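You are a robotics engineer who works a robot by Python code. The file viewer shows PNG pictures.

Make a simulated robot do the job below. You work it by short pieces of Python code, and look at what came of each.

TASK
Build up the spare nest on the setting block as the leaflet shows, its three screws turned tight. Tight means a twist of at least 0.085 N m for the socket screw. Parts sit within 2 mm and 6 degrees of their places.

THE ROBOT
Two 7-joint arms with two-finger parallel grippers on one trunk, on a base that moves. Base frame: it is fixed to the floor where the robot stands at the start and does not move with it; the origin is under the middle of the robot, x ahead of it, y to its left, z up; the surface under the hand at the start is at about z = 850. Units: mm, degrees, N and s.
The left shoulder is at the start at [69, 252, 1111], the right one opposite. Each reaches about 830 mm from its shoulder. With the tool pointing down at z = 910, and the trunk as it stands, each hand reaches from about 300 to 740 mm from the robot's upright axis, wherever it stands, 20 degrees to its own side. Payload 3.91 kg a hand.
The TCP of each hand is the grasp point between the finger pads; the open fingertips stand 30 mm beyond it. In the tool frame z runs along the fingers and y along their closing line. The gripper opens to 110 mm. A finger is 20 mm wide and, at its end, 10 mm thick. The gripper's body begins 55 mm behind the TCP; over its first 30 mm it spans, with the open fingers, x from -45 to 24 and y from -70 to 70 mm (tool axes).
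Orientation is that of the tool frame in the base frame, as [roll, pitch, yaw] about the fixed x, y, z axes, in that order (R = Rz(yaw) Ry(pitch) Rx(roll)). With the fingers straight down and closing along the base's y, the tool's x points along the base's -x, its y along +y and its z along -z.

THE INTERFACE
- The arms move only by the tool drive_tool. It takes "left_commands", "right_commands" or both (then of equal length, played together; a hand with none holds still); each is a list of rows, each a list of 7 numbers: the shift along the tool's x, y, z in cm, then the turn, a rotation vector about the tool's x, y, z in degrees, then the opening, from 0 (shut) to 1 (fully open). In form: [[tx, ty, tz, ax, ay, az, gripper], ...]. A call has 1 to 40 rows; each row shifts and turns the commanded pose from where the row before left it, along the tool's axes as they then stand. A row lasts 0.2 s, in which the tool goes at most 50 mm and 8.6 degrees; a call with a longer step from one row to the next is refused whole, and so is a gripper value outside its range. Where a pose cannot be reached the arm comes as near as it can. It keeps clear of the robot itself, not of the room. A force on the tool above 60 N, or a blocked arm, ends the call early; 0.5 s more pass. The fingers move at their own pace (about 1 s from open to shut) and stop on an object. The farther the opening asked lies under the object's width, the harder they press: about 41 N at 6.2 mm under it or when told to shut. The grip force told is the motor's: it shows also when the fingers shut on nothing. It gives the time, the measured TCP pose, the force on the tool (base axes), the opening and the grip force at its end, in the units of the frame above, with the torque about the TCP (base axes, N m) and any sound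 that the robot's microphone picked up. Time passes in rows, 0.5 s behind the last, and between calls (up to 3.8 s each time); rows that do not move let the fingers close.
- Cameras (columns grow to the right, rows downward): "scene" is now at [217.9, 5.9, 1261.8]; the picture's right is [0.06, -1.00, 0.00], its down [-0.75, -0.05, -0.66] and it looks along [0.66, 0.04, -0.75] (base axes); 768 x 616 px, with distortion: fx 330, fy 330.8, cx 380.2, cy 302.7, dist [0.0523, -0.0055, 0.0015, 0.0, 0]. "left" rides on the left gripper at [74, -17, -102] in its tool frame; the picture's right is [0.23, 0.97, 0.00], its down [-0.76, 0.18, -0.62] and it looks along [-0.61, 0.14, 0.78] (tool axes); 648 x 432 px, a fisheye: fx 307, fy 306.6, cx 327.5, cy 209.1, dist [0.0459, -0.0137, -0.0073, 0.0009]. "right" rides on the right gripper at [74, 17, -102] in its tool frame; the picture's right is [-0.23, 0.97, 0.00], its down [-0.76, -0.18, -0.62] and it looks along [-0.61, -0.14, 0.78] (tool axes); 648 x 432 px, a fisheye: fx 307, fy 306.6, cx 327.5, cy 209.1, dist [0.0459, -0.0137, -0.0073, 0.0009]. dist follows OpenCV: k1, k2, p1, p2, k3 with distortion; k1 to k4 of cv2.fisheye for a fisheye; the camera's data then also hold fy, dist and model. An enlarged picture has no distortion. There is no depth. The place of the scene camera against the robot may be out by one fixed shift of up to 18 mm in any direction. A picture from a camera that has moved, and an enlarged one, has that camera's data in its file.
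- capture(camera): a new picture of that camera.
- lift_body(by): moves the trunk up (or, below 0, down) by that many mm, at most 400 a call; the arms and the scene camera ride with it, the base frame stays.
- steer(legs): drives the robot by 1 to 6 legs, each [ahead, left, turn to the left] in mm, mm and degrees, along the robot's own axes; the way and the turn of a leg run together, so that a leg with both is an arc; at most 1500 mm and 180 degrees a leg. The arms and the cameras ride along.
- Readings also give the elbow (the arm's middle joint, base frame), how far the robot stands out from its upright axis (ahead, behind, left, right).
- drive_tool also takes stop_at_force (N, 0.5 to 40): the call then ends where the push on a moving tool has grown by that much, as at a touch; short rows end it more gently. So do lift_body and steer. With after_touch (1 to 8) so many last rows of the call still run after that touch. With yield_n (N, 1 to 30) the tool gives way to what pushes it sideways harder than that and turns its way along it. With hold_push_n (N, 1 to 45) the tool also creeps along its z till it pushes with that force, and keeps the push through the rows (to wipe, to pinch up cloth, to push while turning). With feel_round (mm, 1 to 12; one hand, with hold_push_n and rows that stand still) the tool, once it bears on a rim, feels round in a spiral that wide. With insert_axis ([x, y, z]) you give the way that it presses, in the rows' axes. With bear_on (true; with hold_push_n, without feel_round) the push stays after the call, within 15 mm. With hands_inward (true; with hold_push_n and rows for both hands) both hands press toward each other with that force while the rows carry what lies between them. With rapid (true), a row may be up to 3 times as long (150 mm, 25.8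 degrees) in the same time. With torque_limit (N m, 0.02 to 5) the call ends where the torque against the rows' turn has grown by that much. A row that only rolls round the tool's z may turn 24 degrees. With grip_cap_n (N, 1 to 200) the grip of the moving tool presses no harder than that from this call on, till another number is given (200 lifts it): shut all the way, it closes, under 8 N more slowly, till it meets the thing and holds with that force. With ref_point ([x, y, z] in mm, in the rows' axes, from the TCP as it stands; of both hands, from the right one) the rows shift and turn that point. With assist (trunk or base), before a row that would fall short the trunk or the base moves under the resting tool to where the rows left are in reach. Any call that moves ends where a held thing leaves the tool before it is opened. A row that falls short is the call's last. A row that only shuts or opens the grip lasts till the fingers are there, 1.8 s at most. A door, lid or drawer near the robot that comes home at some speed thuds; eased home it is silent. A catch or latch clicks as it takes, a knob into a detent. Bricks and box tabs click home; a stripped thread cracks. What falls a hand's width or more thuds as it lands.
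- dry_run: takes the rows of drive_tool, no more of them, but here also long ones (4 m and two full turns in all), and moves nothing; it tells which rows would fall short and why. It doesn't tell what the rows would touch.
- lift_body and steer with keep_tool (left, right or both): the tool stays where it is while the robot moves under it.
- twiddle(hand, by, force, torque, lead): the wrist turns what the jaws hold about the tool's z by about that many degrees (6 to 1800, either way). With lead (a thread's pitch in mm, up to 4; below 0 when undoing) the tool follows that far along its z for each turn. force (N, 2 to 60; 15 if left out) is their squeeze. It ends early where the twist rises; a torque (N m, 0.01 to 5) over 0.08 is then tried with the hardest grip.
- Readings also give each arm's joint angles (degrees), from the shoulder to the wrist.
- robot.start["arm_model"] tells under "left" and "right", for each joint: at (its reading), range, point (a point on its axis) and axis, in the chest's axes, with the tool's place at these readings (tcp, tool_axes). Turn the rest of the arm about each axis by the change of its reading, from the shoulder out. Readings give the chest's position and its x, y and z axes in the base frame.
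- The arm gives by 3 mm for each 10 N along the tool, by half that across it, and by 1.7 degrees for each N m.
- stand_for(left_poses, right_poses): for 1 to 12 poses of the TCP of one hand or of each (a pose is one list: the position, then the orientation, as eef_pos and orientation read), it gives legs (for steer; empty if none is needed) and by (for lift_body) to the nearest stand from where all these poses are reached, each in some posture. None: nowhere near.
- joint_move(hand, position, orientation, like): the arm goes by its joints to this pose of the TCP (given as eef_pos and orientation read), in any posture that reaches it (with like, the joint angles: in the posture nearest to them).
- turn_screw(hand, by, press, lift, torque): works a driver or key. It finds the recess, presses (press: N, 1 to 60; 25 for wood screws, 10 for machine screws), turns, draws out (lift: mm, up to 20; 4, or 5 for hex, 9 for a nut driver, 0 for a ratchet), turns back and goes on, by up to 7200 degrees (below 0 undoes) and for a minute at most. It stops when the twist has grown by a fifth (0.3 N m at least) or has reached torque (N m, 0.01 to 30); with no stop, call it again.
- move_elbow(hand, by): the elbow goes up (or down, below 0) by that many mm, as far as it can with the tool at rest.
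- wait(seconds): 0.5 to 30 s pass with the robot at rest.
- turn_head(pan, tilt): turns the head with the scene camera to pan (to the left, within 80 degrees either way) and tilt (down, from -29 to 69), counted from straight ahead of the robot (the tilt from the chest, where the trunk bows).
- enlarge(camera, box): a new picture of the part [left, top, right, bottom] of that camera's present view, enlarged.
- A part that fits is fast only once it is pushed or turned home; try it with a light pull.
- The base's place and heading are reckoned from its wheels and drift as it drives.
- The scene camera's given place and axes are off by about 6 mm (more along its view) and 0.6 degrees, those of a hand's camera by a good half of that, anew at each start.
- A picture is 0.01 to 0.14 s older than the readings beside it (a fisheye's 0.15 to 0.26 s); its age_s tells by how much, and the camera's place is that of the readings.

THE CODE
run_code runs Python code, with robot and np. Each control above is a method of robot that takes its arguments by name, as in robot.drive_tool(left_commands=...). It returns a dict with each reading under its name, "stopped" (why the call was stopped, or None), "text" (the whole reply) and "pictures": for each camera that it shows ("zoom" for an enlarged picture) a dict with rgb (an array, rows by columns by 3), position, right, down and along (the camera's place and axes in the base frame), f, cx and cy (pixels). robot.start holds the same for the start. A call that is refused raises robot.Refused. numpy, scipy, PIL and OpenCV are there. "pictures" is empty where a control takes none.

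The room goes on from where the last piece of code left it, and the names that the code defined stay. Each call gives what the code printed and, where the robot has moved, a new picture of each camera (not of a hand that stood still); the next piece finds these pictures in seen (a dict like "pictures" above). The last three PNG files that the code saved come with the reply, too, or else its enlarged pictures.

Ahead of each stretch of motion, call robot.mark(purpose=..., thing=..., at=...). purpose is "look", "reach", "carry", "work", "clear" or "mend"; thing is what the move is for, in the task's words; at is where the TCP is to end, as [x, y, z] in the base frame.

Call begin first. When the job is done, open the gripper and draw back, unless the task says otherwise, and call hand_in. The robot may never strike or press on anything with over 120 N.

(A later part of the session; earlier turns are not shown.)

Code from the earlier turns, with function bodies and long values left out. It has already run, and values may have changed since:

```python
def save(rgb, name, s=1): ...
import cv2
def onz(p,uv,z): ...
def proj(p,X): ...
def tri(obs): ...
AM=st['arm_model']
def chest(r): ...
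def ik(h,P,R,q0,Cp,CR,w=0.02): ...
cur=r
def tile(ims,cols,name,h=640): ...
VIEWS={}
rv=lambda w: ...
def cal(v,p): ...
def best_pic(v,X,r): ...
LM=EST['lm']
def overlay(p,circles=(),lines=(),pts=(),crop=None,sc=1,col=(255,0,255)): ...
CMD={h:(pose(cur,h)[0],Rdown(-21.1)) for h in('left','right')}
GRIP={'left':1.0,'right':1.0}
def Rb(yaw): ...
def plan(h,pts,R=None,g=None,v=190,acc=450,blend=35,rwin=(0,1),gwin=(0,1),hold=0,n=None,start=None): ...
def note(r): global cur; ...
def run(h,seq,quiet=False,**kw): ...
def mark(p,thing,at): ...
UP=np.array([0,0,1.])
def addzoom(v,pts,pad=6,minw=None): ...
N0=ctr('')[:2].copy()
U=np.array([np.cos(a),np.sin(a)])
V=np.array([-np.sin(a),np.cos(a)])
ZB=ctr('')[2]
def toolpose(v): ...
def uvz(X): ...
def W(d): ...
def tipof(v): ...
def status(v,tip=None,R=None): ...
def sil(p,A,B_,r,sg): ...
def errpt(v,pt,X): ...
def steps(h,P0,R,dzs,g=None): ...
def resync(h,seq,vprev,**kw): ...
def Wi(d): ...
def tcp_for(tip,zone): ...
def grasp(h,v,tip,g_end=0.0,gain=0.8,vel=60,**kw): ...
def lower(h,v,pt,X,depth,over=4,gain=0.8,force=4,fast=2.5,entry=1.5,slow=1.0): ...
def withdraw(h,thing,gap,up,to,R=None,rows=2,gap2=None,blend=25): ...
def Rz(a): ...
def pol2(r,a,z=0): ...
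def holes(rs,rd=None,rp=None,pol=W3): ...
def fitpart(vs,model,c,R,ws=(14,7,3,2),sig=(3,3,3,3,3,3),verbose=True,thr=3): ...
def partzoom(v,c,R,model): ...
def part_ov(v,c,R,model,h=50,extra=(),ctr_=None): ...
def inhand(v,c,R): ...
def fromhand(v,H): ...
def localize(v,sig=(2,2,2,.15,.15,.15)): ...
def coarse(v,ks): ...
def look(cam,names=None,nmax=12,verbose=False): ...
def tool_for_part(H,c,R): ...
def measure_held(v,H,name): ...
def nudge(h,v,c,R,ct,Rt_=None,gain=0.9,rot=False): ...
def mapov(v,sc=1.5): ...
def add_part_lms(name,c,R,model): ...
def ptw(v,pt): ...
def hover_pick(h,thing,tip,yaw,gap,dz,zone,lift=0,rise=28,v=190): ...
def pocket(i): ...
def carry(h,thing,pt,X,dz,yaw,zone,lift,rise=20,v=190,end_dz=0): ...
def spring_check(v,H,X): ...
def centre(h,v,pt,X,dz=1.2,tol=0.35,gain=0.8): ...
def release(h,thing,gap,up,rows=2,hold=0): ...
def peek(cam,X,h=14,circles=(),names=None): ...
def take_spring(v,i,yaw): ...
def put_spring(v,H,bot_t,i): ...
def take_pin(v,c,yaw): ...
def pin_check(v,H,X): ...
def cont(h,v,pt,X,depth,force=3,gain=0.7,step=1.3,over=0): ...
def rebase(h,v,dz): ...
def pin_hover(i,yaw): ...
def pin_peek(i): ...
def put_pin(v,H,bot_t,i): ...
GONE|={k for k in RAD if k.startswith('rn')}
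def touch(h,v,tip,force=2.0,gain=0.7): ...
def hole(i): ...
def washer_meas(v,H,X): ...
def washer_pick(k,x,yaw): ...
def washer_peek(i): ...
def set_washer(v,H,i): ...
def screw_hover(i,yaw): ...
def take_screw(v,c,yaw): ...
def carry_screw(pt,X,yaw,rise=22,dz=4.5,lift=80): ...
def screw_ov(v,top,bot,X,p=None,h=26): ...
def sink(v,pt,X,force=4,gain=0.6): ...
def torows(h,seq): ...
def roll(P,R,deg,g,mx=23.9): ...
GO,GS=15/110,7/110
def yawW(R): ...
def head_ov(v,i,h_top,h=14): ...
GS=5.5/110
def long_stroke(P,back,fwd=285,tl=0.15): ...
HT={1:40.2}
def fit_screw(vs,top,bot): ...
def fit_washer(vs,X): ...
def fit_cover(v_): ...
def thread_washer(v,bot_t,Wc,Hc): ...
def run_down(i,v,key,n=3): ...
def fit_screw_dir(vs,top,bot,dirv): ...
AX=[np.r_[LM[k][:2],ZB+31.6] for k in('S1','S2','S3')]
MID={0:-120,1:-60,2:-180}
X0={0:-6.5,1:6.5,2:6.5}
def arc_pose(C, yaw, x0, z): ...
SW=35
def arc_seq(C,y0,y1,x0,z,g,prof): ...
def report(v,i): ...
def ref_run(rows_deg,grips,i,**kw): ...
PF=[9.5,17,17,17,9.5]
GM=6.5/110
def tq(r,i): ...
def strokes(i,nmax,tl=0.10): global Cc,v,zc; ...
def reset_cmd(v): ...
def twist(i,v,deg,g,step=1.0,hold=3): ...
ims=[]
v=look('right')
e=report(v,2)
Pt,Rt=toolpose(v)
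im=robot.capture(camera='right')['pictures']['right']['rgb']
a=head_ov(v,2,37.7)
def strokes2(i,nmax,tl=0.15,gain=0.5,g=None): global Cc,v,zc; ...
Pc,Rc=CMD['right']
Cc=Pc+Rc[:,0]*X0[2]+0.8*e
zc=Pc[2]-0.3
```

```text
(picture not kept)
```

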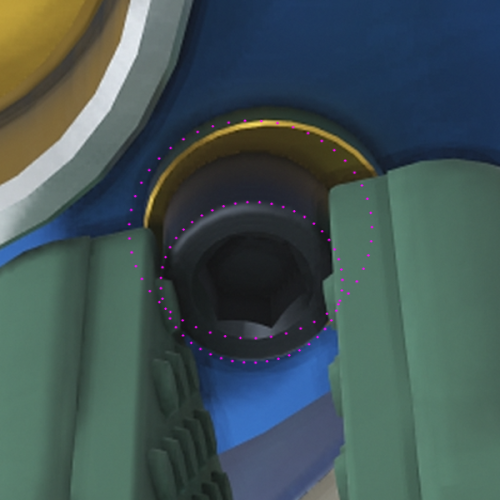

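```python
r,seq=strokes2(2,3,g=GS)
tile([head_ov(v,2,37.4)],1,'t.png',500)
```

```text
0 t 417.8 Tz 0.096 F [-2.56, -3.5, 1.88] gap 8.0 21.3 head~37.31 []
   yaw 144.8 screw in tool [ 5.9  -0.05] tips 34.18 sleeve clearance 1.96 F [-3.3, -2.1, 1.3] T [-0.04, 0.07, 0.07] gap 8.0/21.3
1 t 423.3 Tz -0.013 F [-1.98, -1.8, 0.5] gap 8.0 18.8 head~37.12 []
   yaw 145.0 screw in tool [ 6.76 -0.02] tips 34.38 sleeve clearance 2.84 F [-2.9, -3.3, -0.4] T [-0.07, 0.07, -0.03] gap 8.0/18.8
2 t 429.8 Tz 0.015 F [-3.74, -4.16, 0.76] gap 8.0 17.1 head~36.92 []
   yaw 144.9 screw in tool [ 6.16 -0.03] tips 34.38 sleeve clearance 2.22 F [-4.2, -4.7, 1.0] T [-0.16, 0.07, -0.02] gap 8.0/17.1
at 431 s; pictures: scene, a.png, t.png
```

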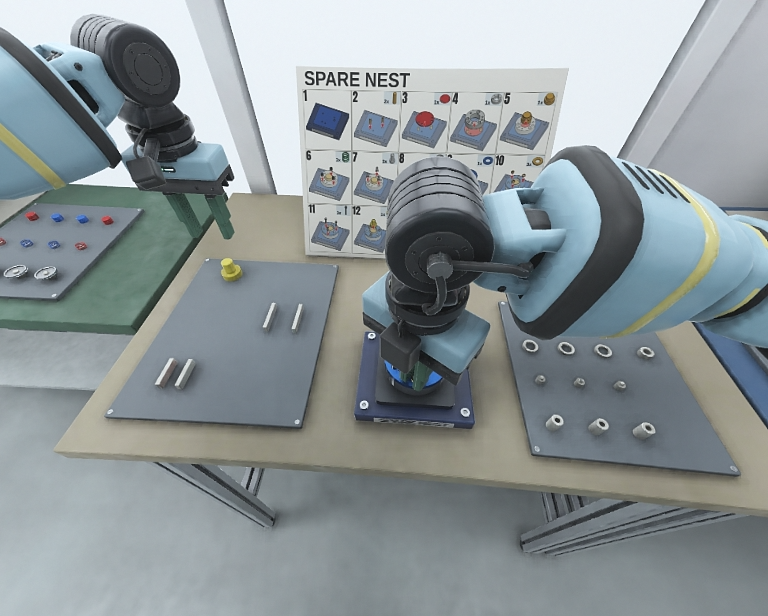

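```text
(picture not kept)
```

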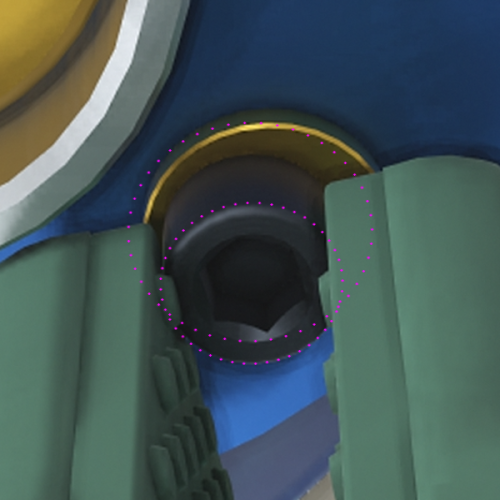

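```python
def rect(v_,i,h,half=7,n=420,gam=0.5):
    c=np.r_[AX[i][:2],ZB+h];p=best_pic(v_,c,5.5)
    a=np.linspace(-half,half,n);A,B_=np.meshgrid(a,a)
    X=c+np.outer(-B_.ravel(),np.r_[U[:2],0])+np.outer(-A.ravel(),np.r_[V[:2],0])
    q=proj(p,X).astype(np.float32);im=cv2.remap(np.asarray(p['rgb']).astype(np.uint8),q[:,0].reshape(n,n),q[:,1].reshape(n,n),cv2.INTER_CUBIC)
    im=(np.clip(im/140.,0,1)**gam*255).astype(np.uint8)
    cv2.putText(im,'%s f%d y%.0f'%(v_,p['f'],yawW(toolpose(v_)[1])),(5,20),0,0.6,(255,255,0),2)
    return im
tile([rect(k,2,37.4) for k in ['r171','r172','r173','r174','r175','r176','r177','r178']],4,'t.png',420)
```

```text
at 431 s; pictures: t.png
```

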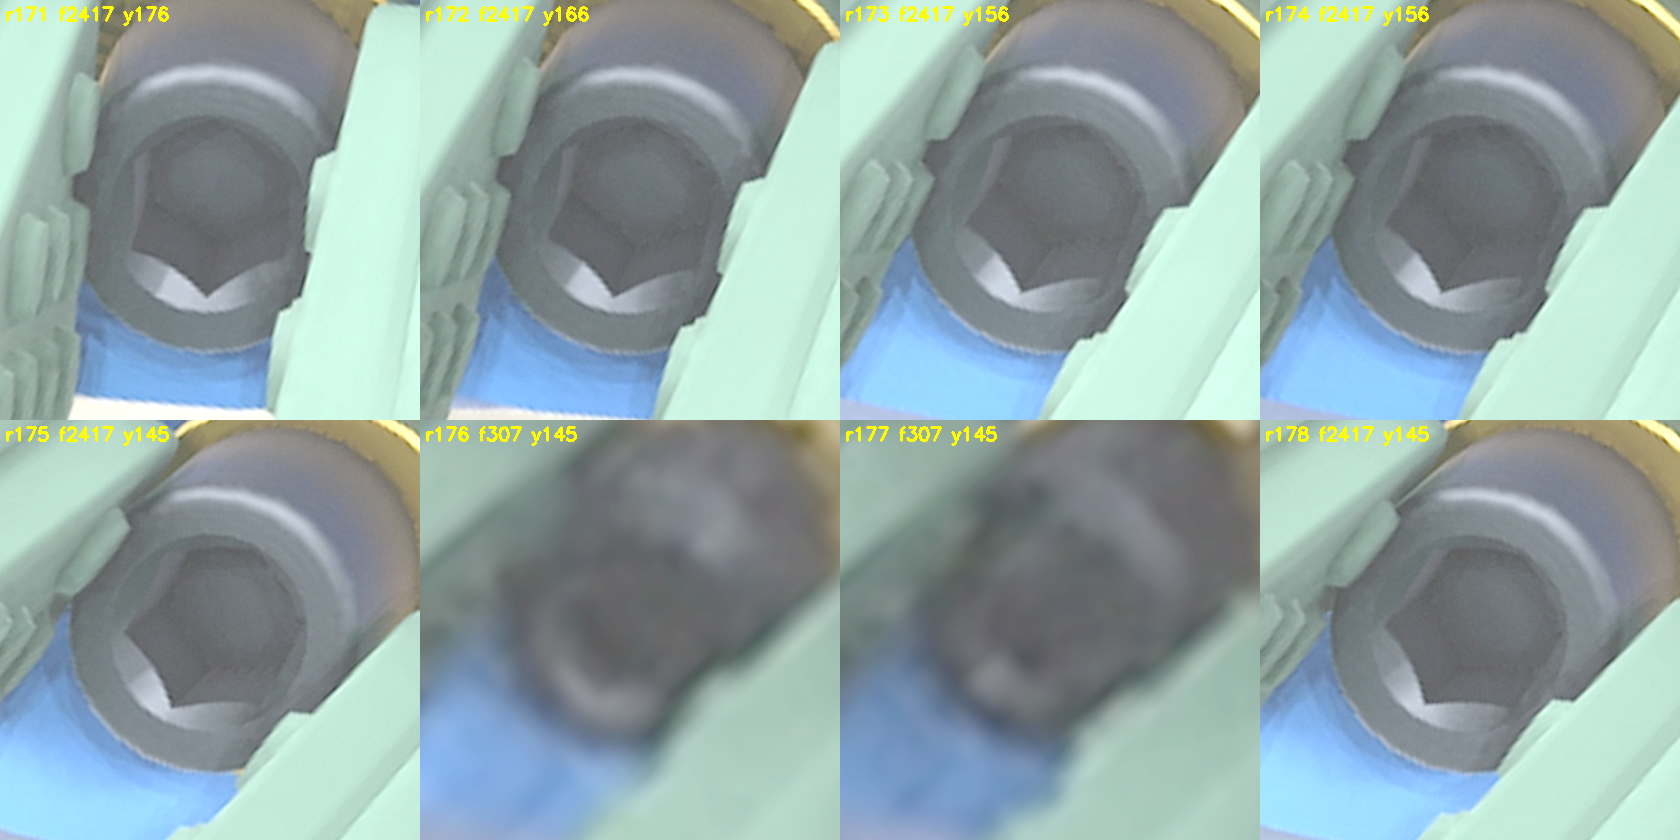

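```python
def final_stroke(i,y0=15,deg=30,step=3.0,tl=0.18,g=0.0,dz=0):
    global v,zc
    zc+=dz
    P1,R1=CMD['right'];y1=MID[i]+((yawW(R1)-MID[i]+180)%360-180)
    seq=[(P1,R1,GO)] if GRIP['right']!=GO else []
    d=MID[i]+y0-y1
    if abs(d)>1: seq+=arc_seq(Cc,y1,MID[i]+y0,X0[i],zc,GO,[1]*int(np.ceil(abs(d)/13)))
    P0,R0=arc_pose(Cc,MID[i]+y0,X0[i],zc)
    seq+=[(P0,R0,GO),(P0,R0,g),(P0,R0,g)]+arc_seq(Cc,MID[i]+y0,MID[i]+y0-deg,X0[i],zc,g,[1]*int(np.ceil(deg/step)))
    r=run('right',seq,quiet=True,torque_limit=tl)
    print('t',r['t'],'stopped',r['stopped'],'Tz %.3f'%tq(r,i),'T',r['right_ft_torque'],'F',r['right_contact_force'],'gap',r['right_finger_gap'],r['right_finger_force'],[r[x] for x in r if 'sound' in x])
    v=look('right');e=report(v,i)
    if r['stopped']: reset_cmd(v)
    head_ov(v,i,37.4)
    return r,e
vprev=v;imprev=rect(v,2,37.4)
r,e=final_stroke(2,dz=-0.9)
print(r['text'])
tile([imprev,rect(v,2,37.4)],2,'t.png',420)
```

```text
t 436.6 stopped None Tz 0.027 T [-0.11, 0.06, 0.0] F [-2.2, -3.5, 1.2] gap 8.7 41.3 []
   yaw 164.9 screw in tool [5.29 0.07] tips 32.96 sleeve clearance 5.48 F [-2.2, -3.5, 1.2] T [-0.11, 0.06, 0.0] gap 8.7/41.3
t: 436.6
left_eef_pos: [873.7, 307.0, 977.5]
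left_orientation: [180.0, 0.0, 158.2]
left_contact_force: [-0.2, 0.5, -0.2]
left_ft_torque: [-0.04, -0.01, -0.02]
left_finger_gap: 40.0
left_finger_force: 0.0
left_joint angles: [117.1, 35.9, -77.9, 67.9, 84.7, -100.0, 30.7]
left_elbow: [663.4, 526.2, 1115.9]
right_eef_pos: [558.9, 84.8, 943.9]
right_orientation: [-179.9, 0.2, -36.7]
right_contact_force: [-2.2, -3.5, 1.2]
right_ft_torque: [-0.11, 0.06, 0.0]
right_finger_gap: 8.7
right_finger_force: 41.3
right_joint angles: [111.1, 19.1, -79.3, 111.0, -93.5, 100.0, 106.5]
right_elbow: [427.6, -189.1, 1079.4]
right joints allow a turn about the tool's z of: [60.0, -270.0]
trunk travel left (down, up): [-381.0, 133.0]
robot x, y, heading: [180.9, 259.9, -21.1]
stands out: [680.0, 298.0, 496.0, 394.0]
chest position: [228.7, 243.9, 1126.0]
chest axes: [[0.8202, -0.316, -0.477], [0.3596, 0.9331, 0.0002], [0.445, -0.1717, 0.8789]]
head pan, tilt: [3.6, 48.6]
at 437 s; pictures: scene, right, a.png, t.png
```

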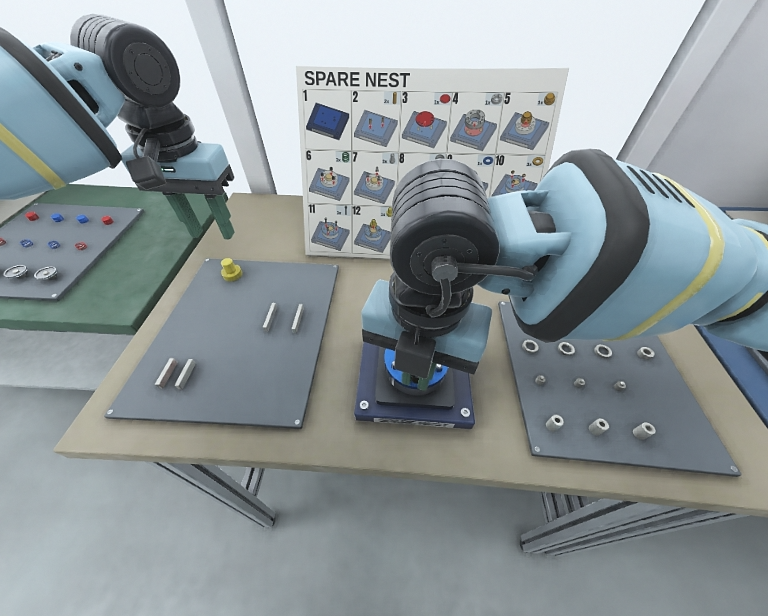

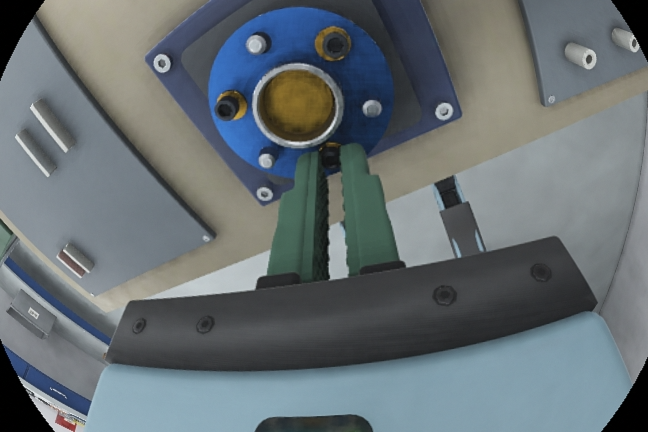

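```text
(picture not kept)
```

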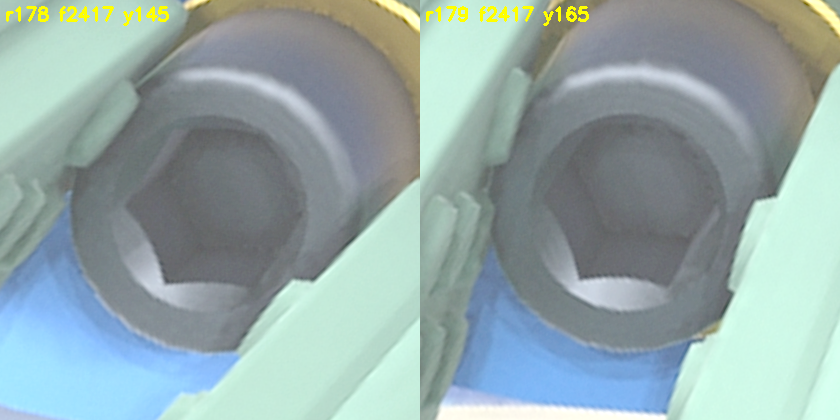

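```python
imprev=rect(v,2,37.4)
def more(i,prof,tl,g=0.0):
    global v
    Pt,Rt=toolpose(v);s_=Rt.T@(AX[i]-Pt);s_[2]=0;Pc,Rc=CMD['right'];C=Pc+Rc@s_
    seq=[(C-Rc@Rz(a)@s_,Rc@Rz(a),g) for a in np.cumsum(prof)]
    r=run('right',seq,quiet=True,torque_limit=tl)
    print('t',r['t'],'stopped',r['stopped'],'Tz %.3f'%tq(r,i),'T',r['right_ft_torque'],'F',r['right_contact_force'],'gap',r['right_finger_gap'],r['right_finger_force'],[r[x] for x in r if 'sound' in x])
    v=look('right');e=report(v,i)
    if r['stopped']: reset_cmd(v)
    head_ov(v,i,37.4)
    return r,e
r,e=more(2,[5,7,6],0.12)
lf=robot.enlarge(camera='scene',box=[305,205,355,255])['pictures']['zoom']['rgb']
tile([imprev,rect(v,2,37.4),lf],3,'t.png',500)
```

```text
t 437.8 stopped None Tz 0.074 T [-0.1, 0.07, 0.05] F [-3.3, -1.8, 0.6] gap 8.2 41.0 []
   yaw 147.9 screw in tool [ 5.91 -0.1 ] tips 32.94 sleeve clearance 2.66 F [-3.3, -1.8, 0.6] T [-0.1, 0.07, 0.05] gap 8.2/41.0
at 438 s; pictures: scene, right, a.png, t.png
```

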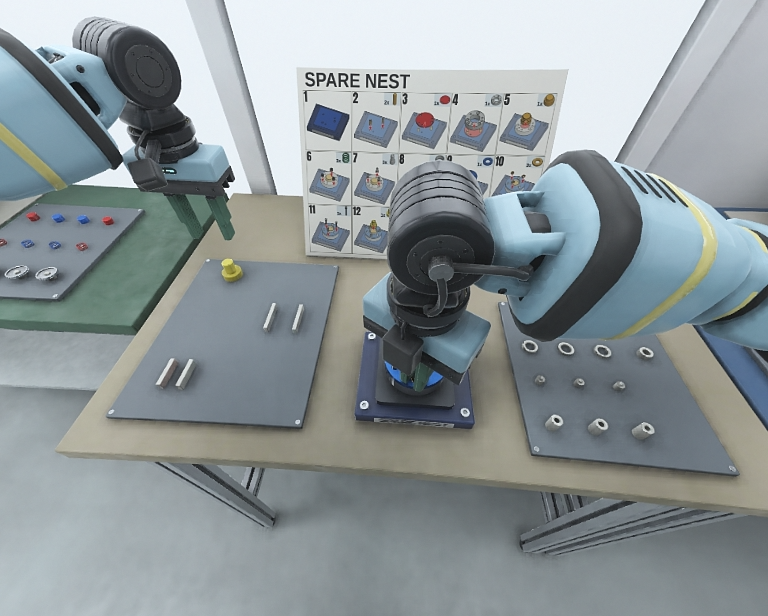

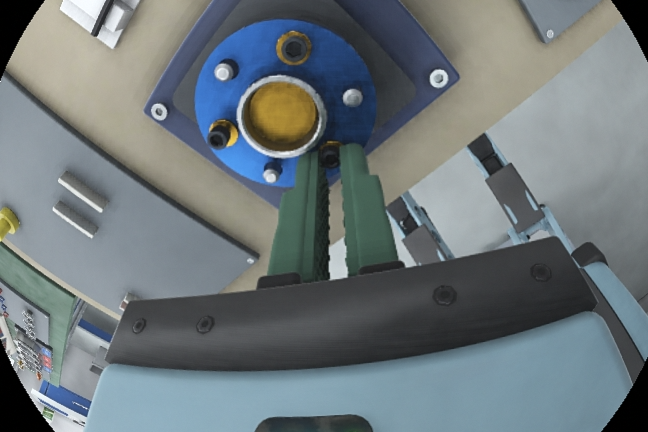

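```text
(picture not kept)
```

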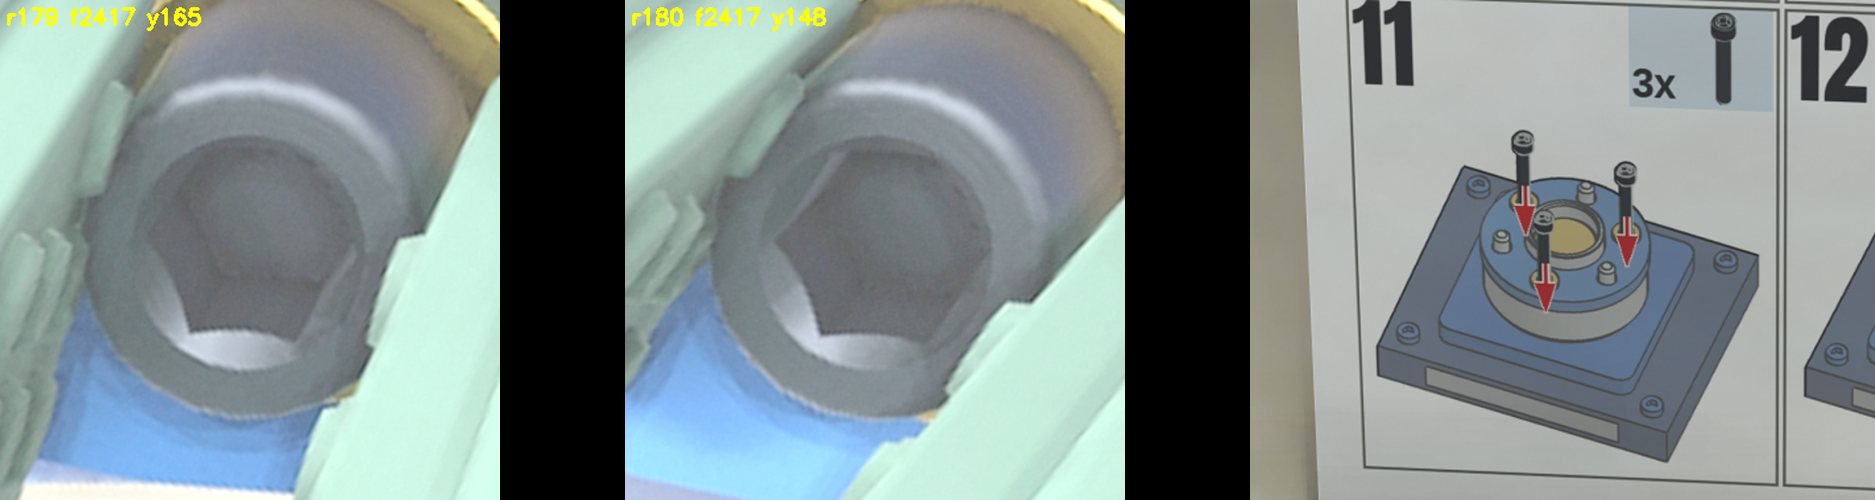

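```python
print({k:(VIEWS[k]['cam'],len(VIEWS[k]['pics'])) for k in list(VIEWS)[:9]})
print({k:np.round(uvz(LM[k]),1).tolist() for k in LM if k not in GONE})
z1=robot.enlarge(camera='right',box=[30,0,180,100])['pictures']['zoom']['rgb']
l=robot.capture(camera='left')['pictures']['left']['rgb']
s0=robot.start['pictures']['scene']['rgb']
tile([z1,l,s0],2,'t.png',600)
```

```text
{'s0': ('scene', 4), 'r0': ('right', 4), 'l0': ('left', 2), 's1': ('scene', 15), 'r1': ('right', 15), 'l1': ('left', 13), 'r2': ('right', 10), 'r3': ('right', 1), 'r4': ('right', 1)}
{'c_nl': [-84.0, -146.0, 857.3], 'c_fl': [144.0, -145.9, 857.3], 'c_fr': [144.1, -354.0, 857.3], 'scr1': [-54.4, -168.4, 902.5], 'scr2': [-54.4, -218.4, 903.0], 'scr3': [-54.0, -268.4, 902.7], 'dow1': [116.5, -323.0, 884.9], 'dow2': [60.9, -322.6, 885.3], 'pin1': [44.9, -162.8, 882.0], 'pin2': [82.4, -263.6, 881.9], 'pin3': [19.5, -311.2, 882.2], 'c_nr': [-83.9, -354.0, 857.3], 'b_fr': [53.1, -63.0, 872.4], 'b_nr': [-53.0, -63.0, 872.4], 'b_nl': [-53.0, 63.0, 872.4], 'l_nr': [-74.0, 146.1, 857.3], 'anvil': [76.2, 331.1, 887.6], 'l_nl': [-74.0, 384.2, 857.3], 'rg1': [60.0, -170.0, 861.1], 'rg2': [60.0, -220.0, 861.1], 'rg3': [60.0, -270.0, 861.1], 'peg1': [4.5, -169.5, 868.8], 'peg2': [4.7, -219.3, 868.8], 'peg3': [4.3, -269.0, 868.8], 'b_fl': [53.1, 63.1, 872.4], 'l_fr': [214.1, 146.2, 857.3], 'l_fl': [214.1, 384.3, 857.3], 'dow1_h': [115.1, -325.0, 865.0], 'dow2_h': [60.1, -325.0, 865.0], 'scr1_h': [-55.0, -170.0, 876.1], 'scr2_h': [-55.0, -220.0, 876.1], 'scr3_h': [-55.0, -270.0, 876.1], 'slv': [0.4, -0.3, 915.3]}
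at 438 s; pictures: t.png
```

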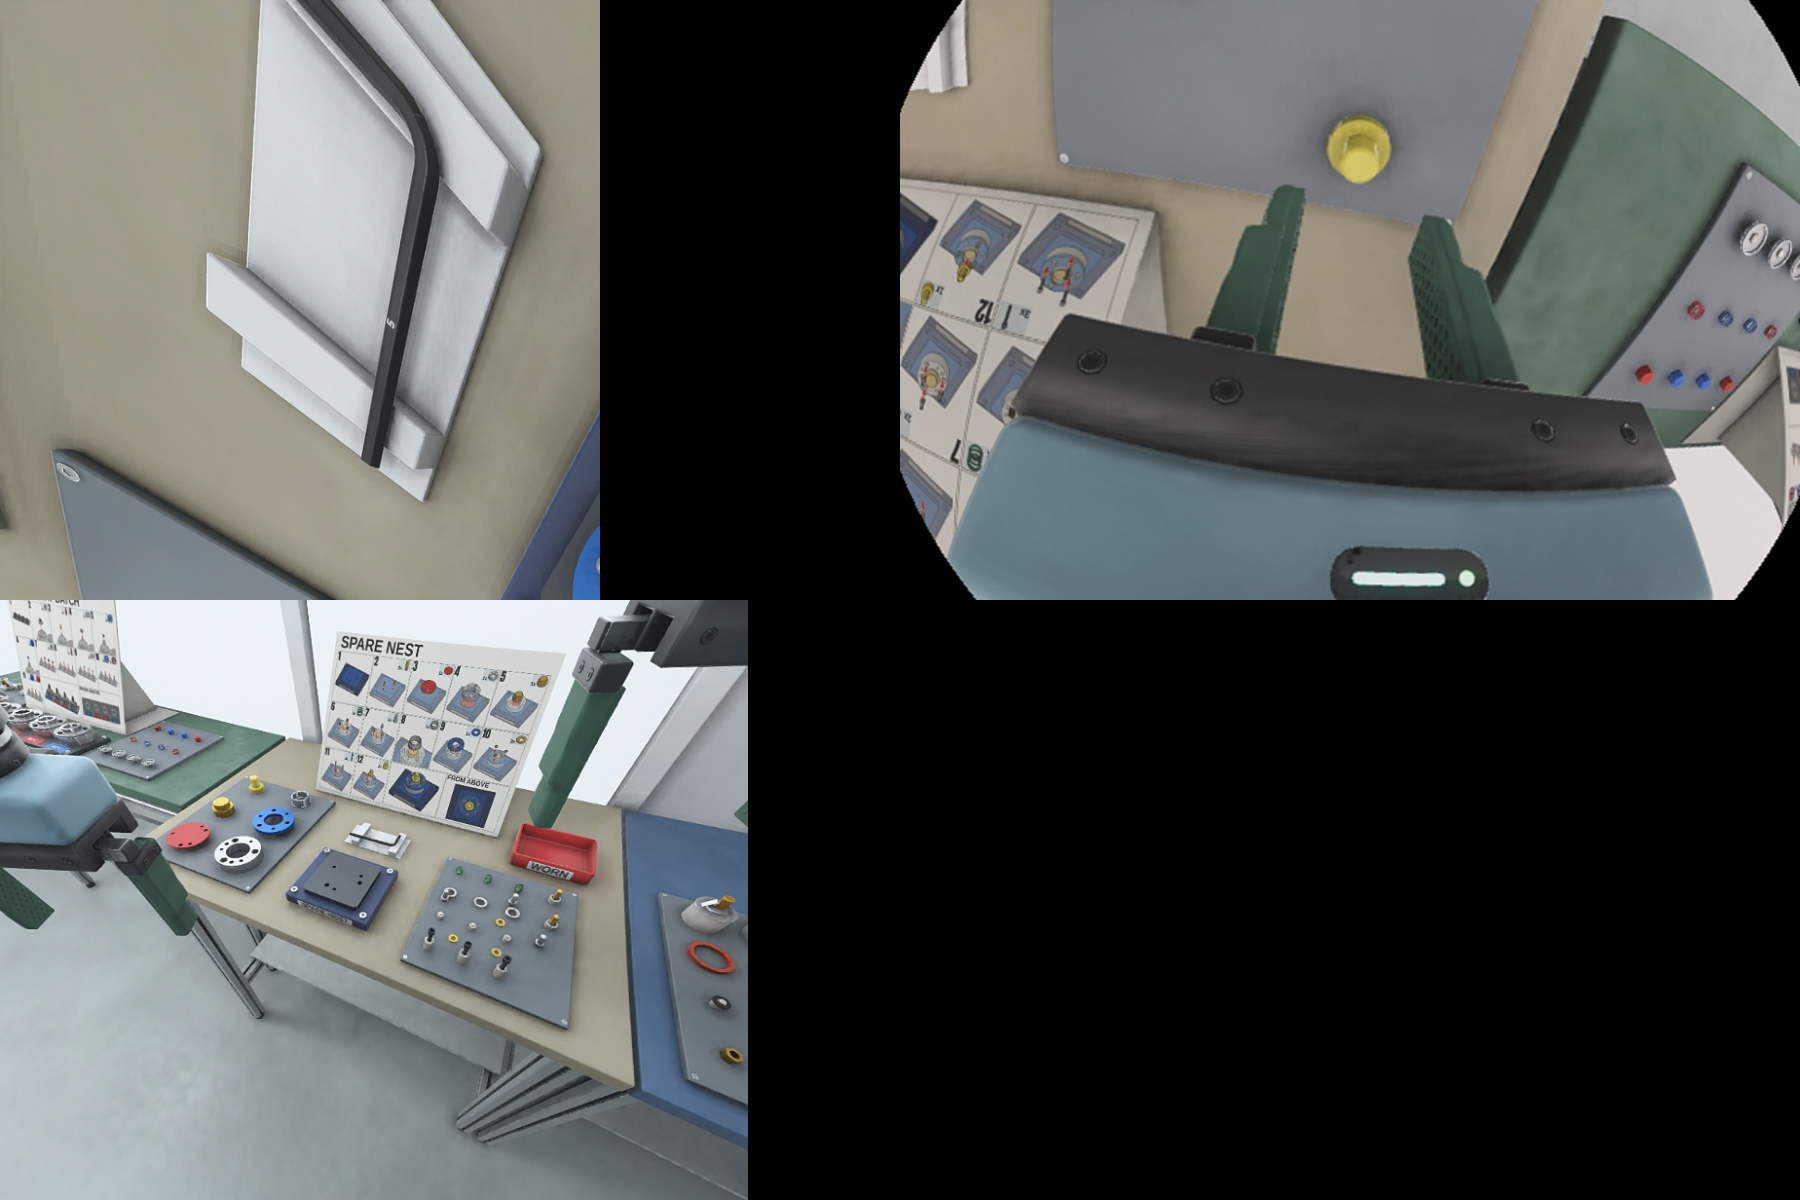

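```python
Kc=np.r_[(N0[:2]+135*U[:2]+10*V[:2]),868.]
print(uvz(Kc))
ims=[]
for k in list(VIEWS):
    try:
        p=best_pic(k,Kc,40)
    except Exception as ex: p=None
    if p is not None and (p['f']>400 or k in('s0','s1','r1','l1','r2','r0','l0')):
        print(k,p['f'],np.round(uvz(p['position'])),round(p['f']/np.linalg.norm(p['position']-Kc),2));ims.append(overlay(p,crop=(Kc,70)))
tile(ims[:9],3,'t.png',500)
```

```text
[135.  10. 868.]
s0 2984.6 [-319. -204. 1266.] 4.66
r0 1028.0 [-168. -296. 1265.] 1.75
l0 631.2 [-325.   14. 1174.] 1.14
at 438 s; pictures: t.png
```

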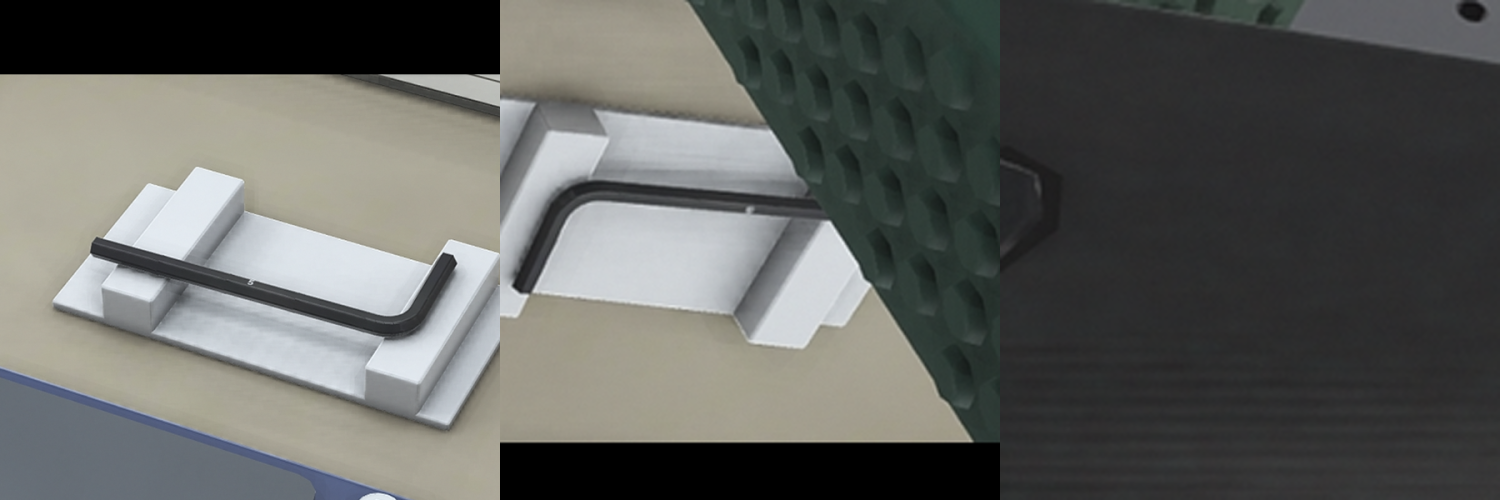

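```python
pS=best_pic('s0',Kc,40)
v=look('right')
pR=cal(v,addzoom(v,np.array([Kc+Wi([a,b,0]) for a in(-30,35) for b in(-60,55)]),pad=2))
print(pS['rgb'].shape,pR['rgb'].shape,pR['f'])
def grid(p,sc=1.6,step=50):
    im=cv2.resize(np.asarray(p['rgb']).astype(np.uint8),None,fx=sc,fy=sc,interpolation=cv2.INTER_CUBIC)
    for x in range(0,p['rgb'].shape[1],step): cv2.line(im,(int(x*sc),0),(int(x*sc),8),(255,0,0),1);cv2.putText(im,str(x),(int(x*sc),20),0,.4,(255,0,0),1)
    for y in range(0,p['rgb'].shape[0],step): cv2.line(im,(0,int(y*sc)),(8,int(y*sc)),(255,0,0),1);cv2.putText(im,str(y),(10,int(y*sc)+4),0,.4,(255,0,0),1)
    return im
save(grid(pS,2),'a.png');save(grid(pR,2),'b.png')
```

```text
(614, 768, 3) (648, 648, 3) 303.7
at 438 s; pictures: a.png, b.png
```

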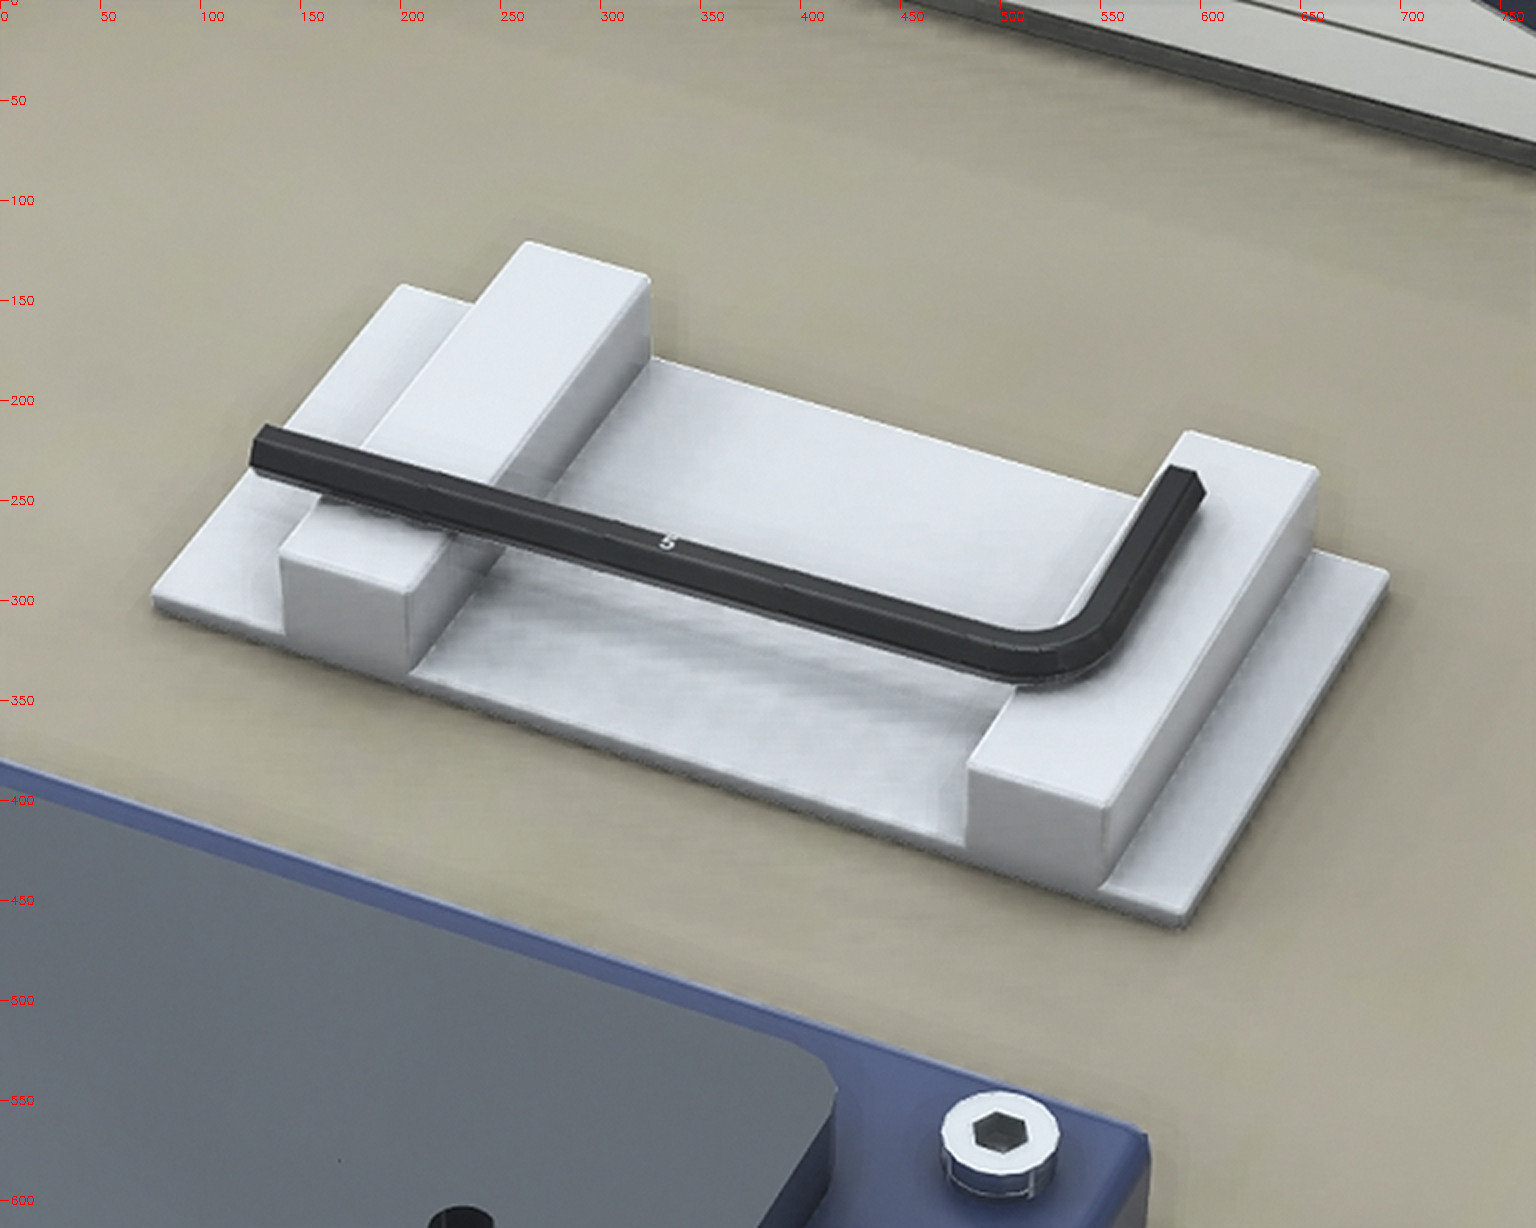

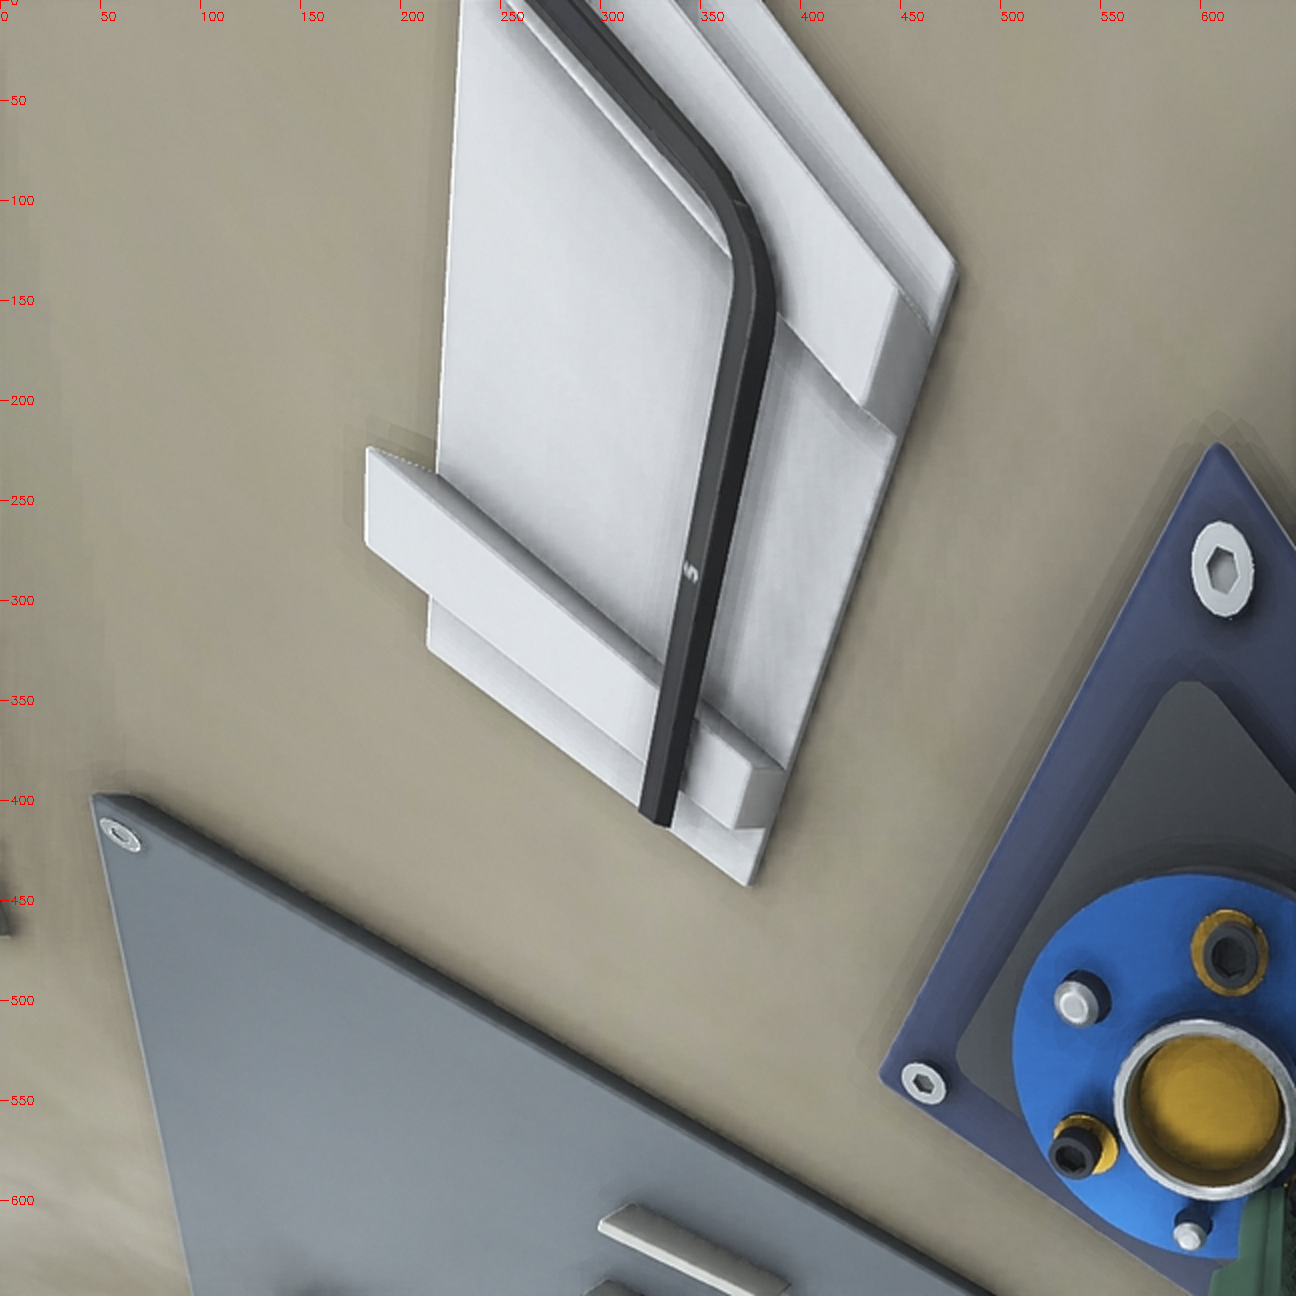

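```python
pts_={'five':((668,542),(691,572)),'tip_top':((264,431),(648,812)),'Lrib_near_in':((408,592),(750,765)),'Lrib_near_out':((281,550),(735,828)),'Lrib_far_in':((650,274),(368,447)),'Lrib_far_out':((527,241),(365,543)),
'Rrib_near_in':((969,762),(862,402)),'Rrib_near_out':((1107,806),(897,287)),'plate_near_R':((1184,912),(955,262)),'plate_near_L':((152,595),(747,884)),'plate_far_L':((402,284),(428,647))}
KP={}
for k,(a,b) in pts_.items():
    X,e=tri([(pS,np.array([a])/2-.25),(pR,np.array([b])/2-.25)]);KP[k]=X;print(k,np.round(uvz(X),1),e)
zk=KP['five'][2]
for k,a in {'short_end_top':(1183,467),'short_mid':(1130,560),'long_top_r':(950,618),'long_top_l':(400,468)}.items(): print(k,np.round(uvz(onz(pS,np.array([a])/2-.25,zk)[0]),1))
print('leaflet foot',[np.round(uvz(onz(pS,np.array([a])/2-.25,852.7)[0]),1) for a in[(920,10),(1530,170)]])
```

```text
five [123.1   4.2 867.5] [0.06, 0.06]
tip_top [121.6  50.5 867.2] [0.46, 0.46]
Lrib_near_in [111.   28.7 861.3] [0.0, 0.0]
Lrib_near_out [109.4  42.4 863.1] [0.32, 0.32]
Lrib_far_in [168.8  27.9 863.1] [0.04, 0.04]
Lrib_far_out [170.7  43.9 861.2] [0.07, 0.07]
Rrib_near_in [110.1 -35.8 862.6] [0.16, 0.16]
Rrib_near_out [110.5 -50.7 861.9] [0.05, 0.05]
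plate_near_R [110.1 -59.9 851.4] [0.04, 0.04]
plate_near_L [110.9  59.7 849.9] [0.26, 0.26]
plate_far_L [170.   59.6 850.8] [0.09, 0.09]
short_end_top [157.2 -39.6 867.5]
short_mid [140.8 -40.4 867.5]
long_top_r [124.4 -27.2 867.5]
long_top_l [122.1  35.  867.5]
leaflet foot [array([241.3,  26.8, 852.7]), array([242. , -49.5, 852.7])]
at 438 s; pictures: none, as the robot has not moved
```

```python
U3=np.r_[U[:2],0];V3=np.r_[V[:2],0]
def X3(u,v_,z): return np.r_[N0[:2]+u*U[:2]+v_*V[:2],z]
def Rz3(d): return rv(np.radians([0,0,d]))
Cp,CR=chest(cur)
qL=np.array(cur['left_joint angles']);qR=np.array(cur['right_joint angles'])
print(np.array(AM['left']['range']).tolist(),np.array(AM['right']['range']).tolist())
Rpick=Rb(92.1);Ppick=X3(122.5,12,885)
q1,e=ik('left',Ppick,Rpick,qL,Cp,CR);print('pick',q1.round(),round(e,2))
def Rhand(psi,al): return Rz3(psi)@rv(-U3*np.radians(al))@Rb(90)
print(W(Rhand(0,90)[:,0]),W(Rhand(0,90)[:,2]))
for (u_,v_,z_) in[(60,110,1000),(20,110,1000),(90,100,1000)]:
  for psi in(0,20,40):
    for al in(90,60):
        RL=Rhand(psi,al);G=X3(u_,v_,z_);PL=G-RL[:,2]*20
        q2,e=ik('left',PL,RL,q1,Cp,CR)
        t_=-RL[:,0];b_=-RL[:,1];RR=np.c_[-b_,np.cross(t_,-b_),t_];PR=G-t_*50
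        q3,e3=ik('right',PR,RR,np.r_[qR[:6],-110],Cp,CR)
        print((u_,v_,z_),psi,al,'L',q2.round(),round(e,1),'R',q3.round(),round(e3,1))
```

```text
[[-66.0, 170.0], [-23.0, 147.0], [-147.0, 147.0], [2.0, 144.0], [-164.0, 164.0], [-115.0, 115.0], [-172.0, 172.0]] [[-66.0, 170.0], [-23.0, 147.0], [-147.0, 147.0], [2.0, 144.0], [-164.0, 164.0], [-115.0, 115.0], [-172.0, 172.0]]
pick [106.   1. -76.  63.  72. -96. 151.] 0.02
[-0. -0.  1.] [ 0. -1. -0.]
(60, 110, 1000) 0 90 L [ 60.  26. -20.  98. 115. -70. 120.] 0.0 R [ 124.   -5.  -76.   66.  -90.  105. -107.] 0.0
(60, 110, 1000) 0 60 L [ 78.  34. -33. 102. 100. -78. 140.] 0.0 R [ 112.   13.  -65.   88.  -89.   84. -106.] 0.0
(60, 110, 1000) 20 90 L [ 52.  34. -23. 115. 100. -43. 134.] 0.1 R [ 124.   -5.  -76.   66.  -90.  105. -127.] 0.0
(60, 110, 1000) 20 60 L [ 74.  39. -34. 117.  82. -65. 165.] 0.0 R [ 112.    9.  -64.   76.  -82.   91. -131.] 0.0
(60, 110, 1000) 40 90 L [ 39.  12.  -9. 128.  58. -53. 153.] 0.0 R [ 124.   -5.  -76.   66.  -90.  105. -147.] 0.0
(60, 110, 1000) 40 60 L [ 57.   8. -11. 129.  45. -95. 171.] 0.0 R [ 114.    2.  -63.   61.  -78.  100. -156.] 0.0
(20, 110, 1000) 0 90 L [ 53.  25. -14. 108. 111. -70. 125.] 0.0 R [124.  -3. -75.  77. -88. 106. -99.] 0.0
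(20, 110, 1000) 0 60 L [ 74.  37. -32. 112. 100. -76. 145.] 0.0 R [111.  15. -65.  98. -90.  84. -98.] 0.0
(20, 110, 1000) 20 90 L [ 47.  39. -23. 123.  99. -39. 138.] 0.0 R [ 124.   -3.  -75.   77.  -88.  106. -119.] 0.0
(20, 110, 1000) 20 60 L [ 69.  41. -31. 126.  80. -66. 170.] 0.0 R [ 111.   11.  -64.   87.  -82.   90. -124.] 0.0
(20, 110, 1000) 40 90 L [ 32.   9.  -6. 136.  57. -57. 153.] 0.0 R [ 123.   -3.  -75.   77.  -88.  106. -139.] 0.0
(20, 110, 1000) 40 60 L [  53.    4.   -9.  137.   42. -101.  171.] 0.0 R [ 112.    5.  -63.   74.  -77.   99. -147.] 0.0
(90, 100, 1000) 0 90 L [ 63.  18. -15.  90. 109. -76. 120.] 0.0 R [ 125.   -6.  -76.   59.  -91.  105. -114.] 0.0
(90, 100, 1000) 0 60 L [ 81.  30. -35.  95. 100. -79. 137.] 0.0 R [ 112.   13.  -65.   82.  -88.   85. -112.] 0.0
(90, 100, 1000) 20 90 L [ 57.  30. -24. 108. 100. -45. 132.] 0.1 R [ 125.   -6.  -76.   59.  -91.  105. -134.] 0.0
(90, 100, 1000) 20 60 L [ 77.  36. -37. 110.  83. -65. 162.] 0.0 R [ 113.    7.  -64.   68.  -82.   92. -138.] 0.0
(90, 100, 1000) 40 90 L [ 44.  14. -13. 122.  58. -49. 154.] 0.0 R [ 125.   -6.  -76.   59.  -91.  105. -154.] 0.0
(90, 100, 1000) 40 60 L [ 61.   9. -14. 122.  45. -90. 171.] 0.0 R [ 116.   -1.  -64.   50.  -79.  102. -164.] 0.0
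at 438 s; pictures: none, as the robot has not moved
```

```python
def run2(sL,sR,**kw):
    n=max(len(sL),len(sR));sL=sL+[sL[-1]]*(n-len(sL));sR=sR+[sR[-1]]*(n-len(sR))
    r=robot.drive_tool(left_commands=torows('left',sL),right_commands=torows('right',sR),**kw)
    for h,s_ in(('left',sL),('right',sR)):
        if not r['stopped']: CMD[h]=(s_[-1][0].copy(),s_[-1][1].copy())
        GRIP[h]=s_[-1][2]
    note(r)
    if r['stopped']: print(r['text'])
    return r
tK=Rz3(2.1)@V3;bK=Rz3(2.1)@U3
Gk=X3(122.6,12,864.9)          # grip point on the key's axis
tipL=Gk-UP*9.5
PLh=tcp_for(tipL+UP*32,'lnest')
P0,R0=CMD['left'];print(uvz(P0),uvz(CMD['right'][0]))
sL=[(P0,R0,GRIP['left'])]*2+plan('left',[X3(130,225,975),PLh+UP*35,PLh],Rb(92.1),20/110,blend=35,v=170,hold=2,rwin=(.05,.9))
P1,R1=CMD['right'];g0=GRIP['right']
sR=[(P1,R1,GO)]*2;GRIP['right']=GO
PRw=X3(5,-150,1065)
sR+=plan('right',[P1+UP*45,PRw],Rb(-180),24/110,blend=25,v=170,rwin=(.3,1),gwin=(.4,.9));GRIP['right']=g0
print(len(sL),len(sR))
d=robot.dry_run(left_commands=torows('left',sL));print(d['text'][:400])
mark('reach','hex key',tipL+UP*30)
r=run2(sL,sR)
vl=look('left',verbose=True);status(vl,tipL,Rb(92.1));print(r['left_joint angles'])
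```

```text
[175.91 324.89 975.74] [-35.26   3.41 941.64]
21 11
every row is in reach
l182 corr [ 1.9  -0.12 -2.24 -0.04  0.09 -0.18] [('b_fr', 0.0), ('b_nr', 0.01)] WEAK FIX
   tip uvz [121.18   9.78 886.94] true-cmd [-1.05 -2.48 -0.46] [-0.08 -0.06 -0.43] ('ERR', array([-1.42, -2.22, 31.54]), array([-0.08, -0.06, -0.43]))
[112.0, 2.0, -79.8, 65.0, 79.6, -96.0, 153.1]
at 442 s; pictures: scene, right, left, a.png
```

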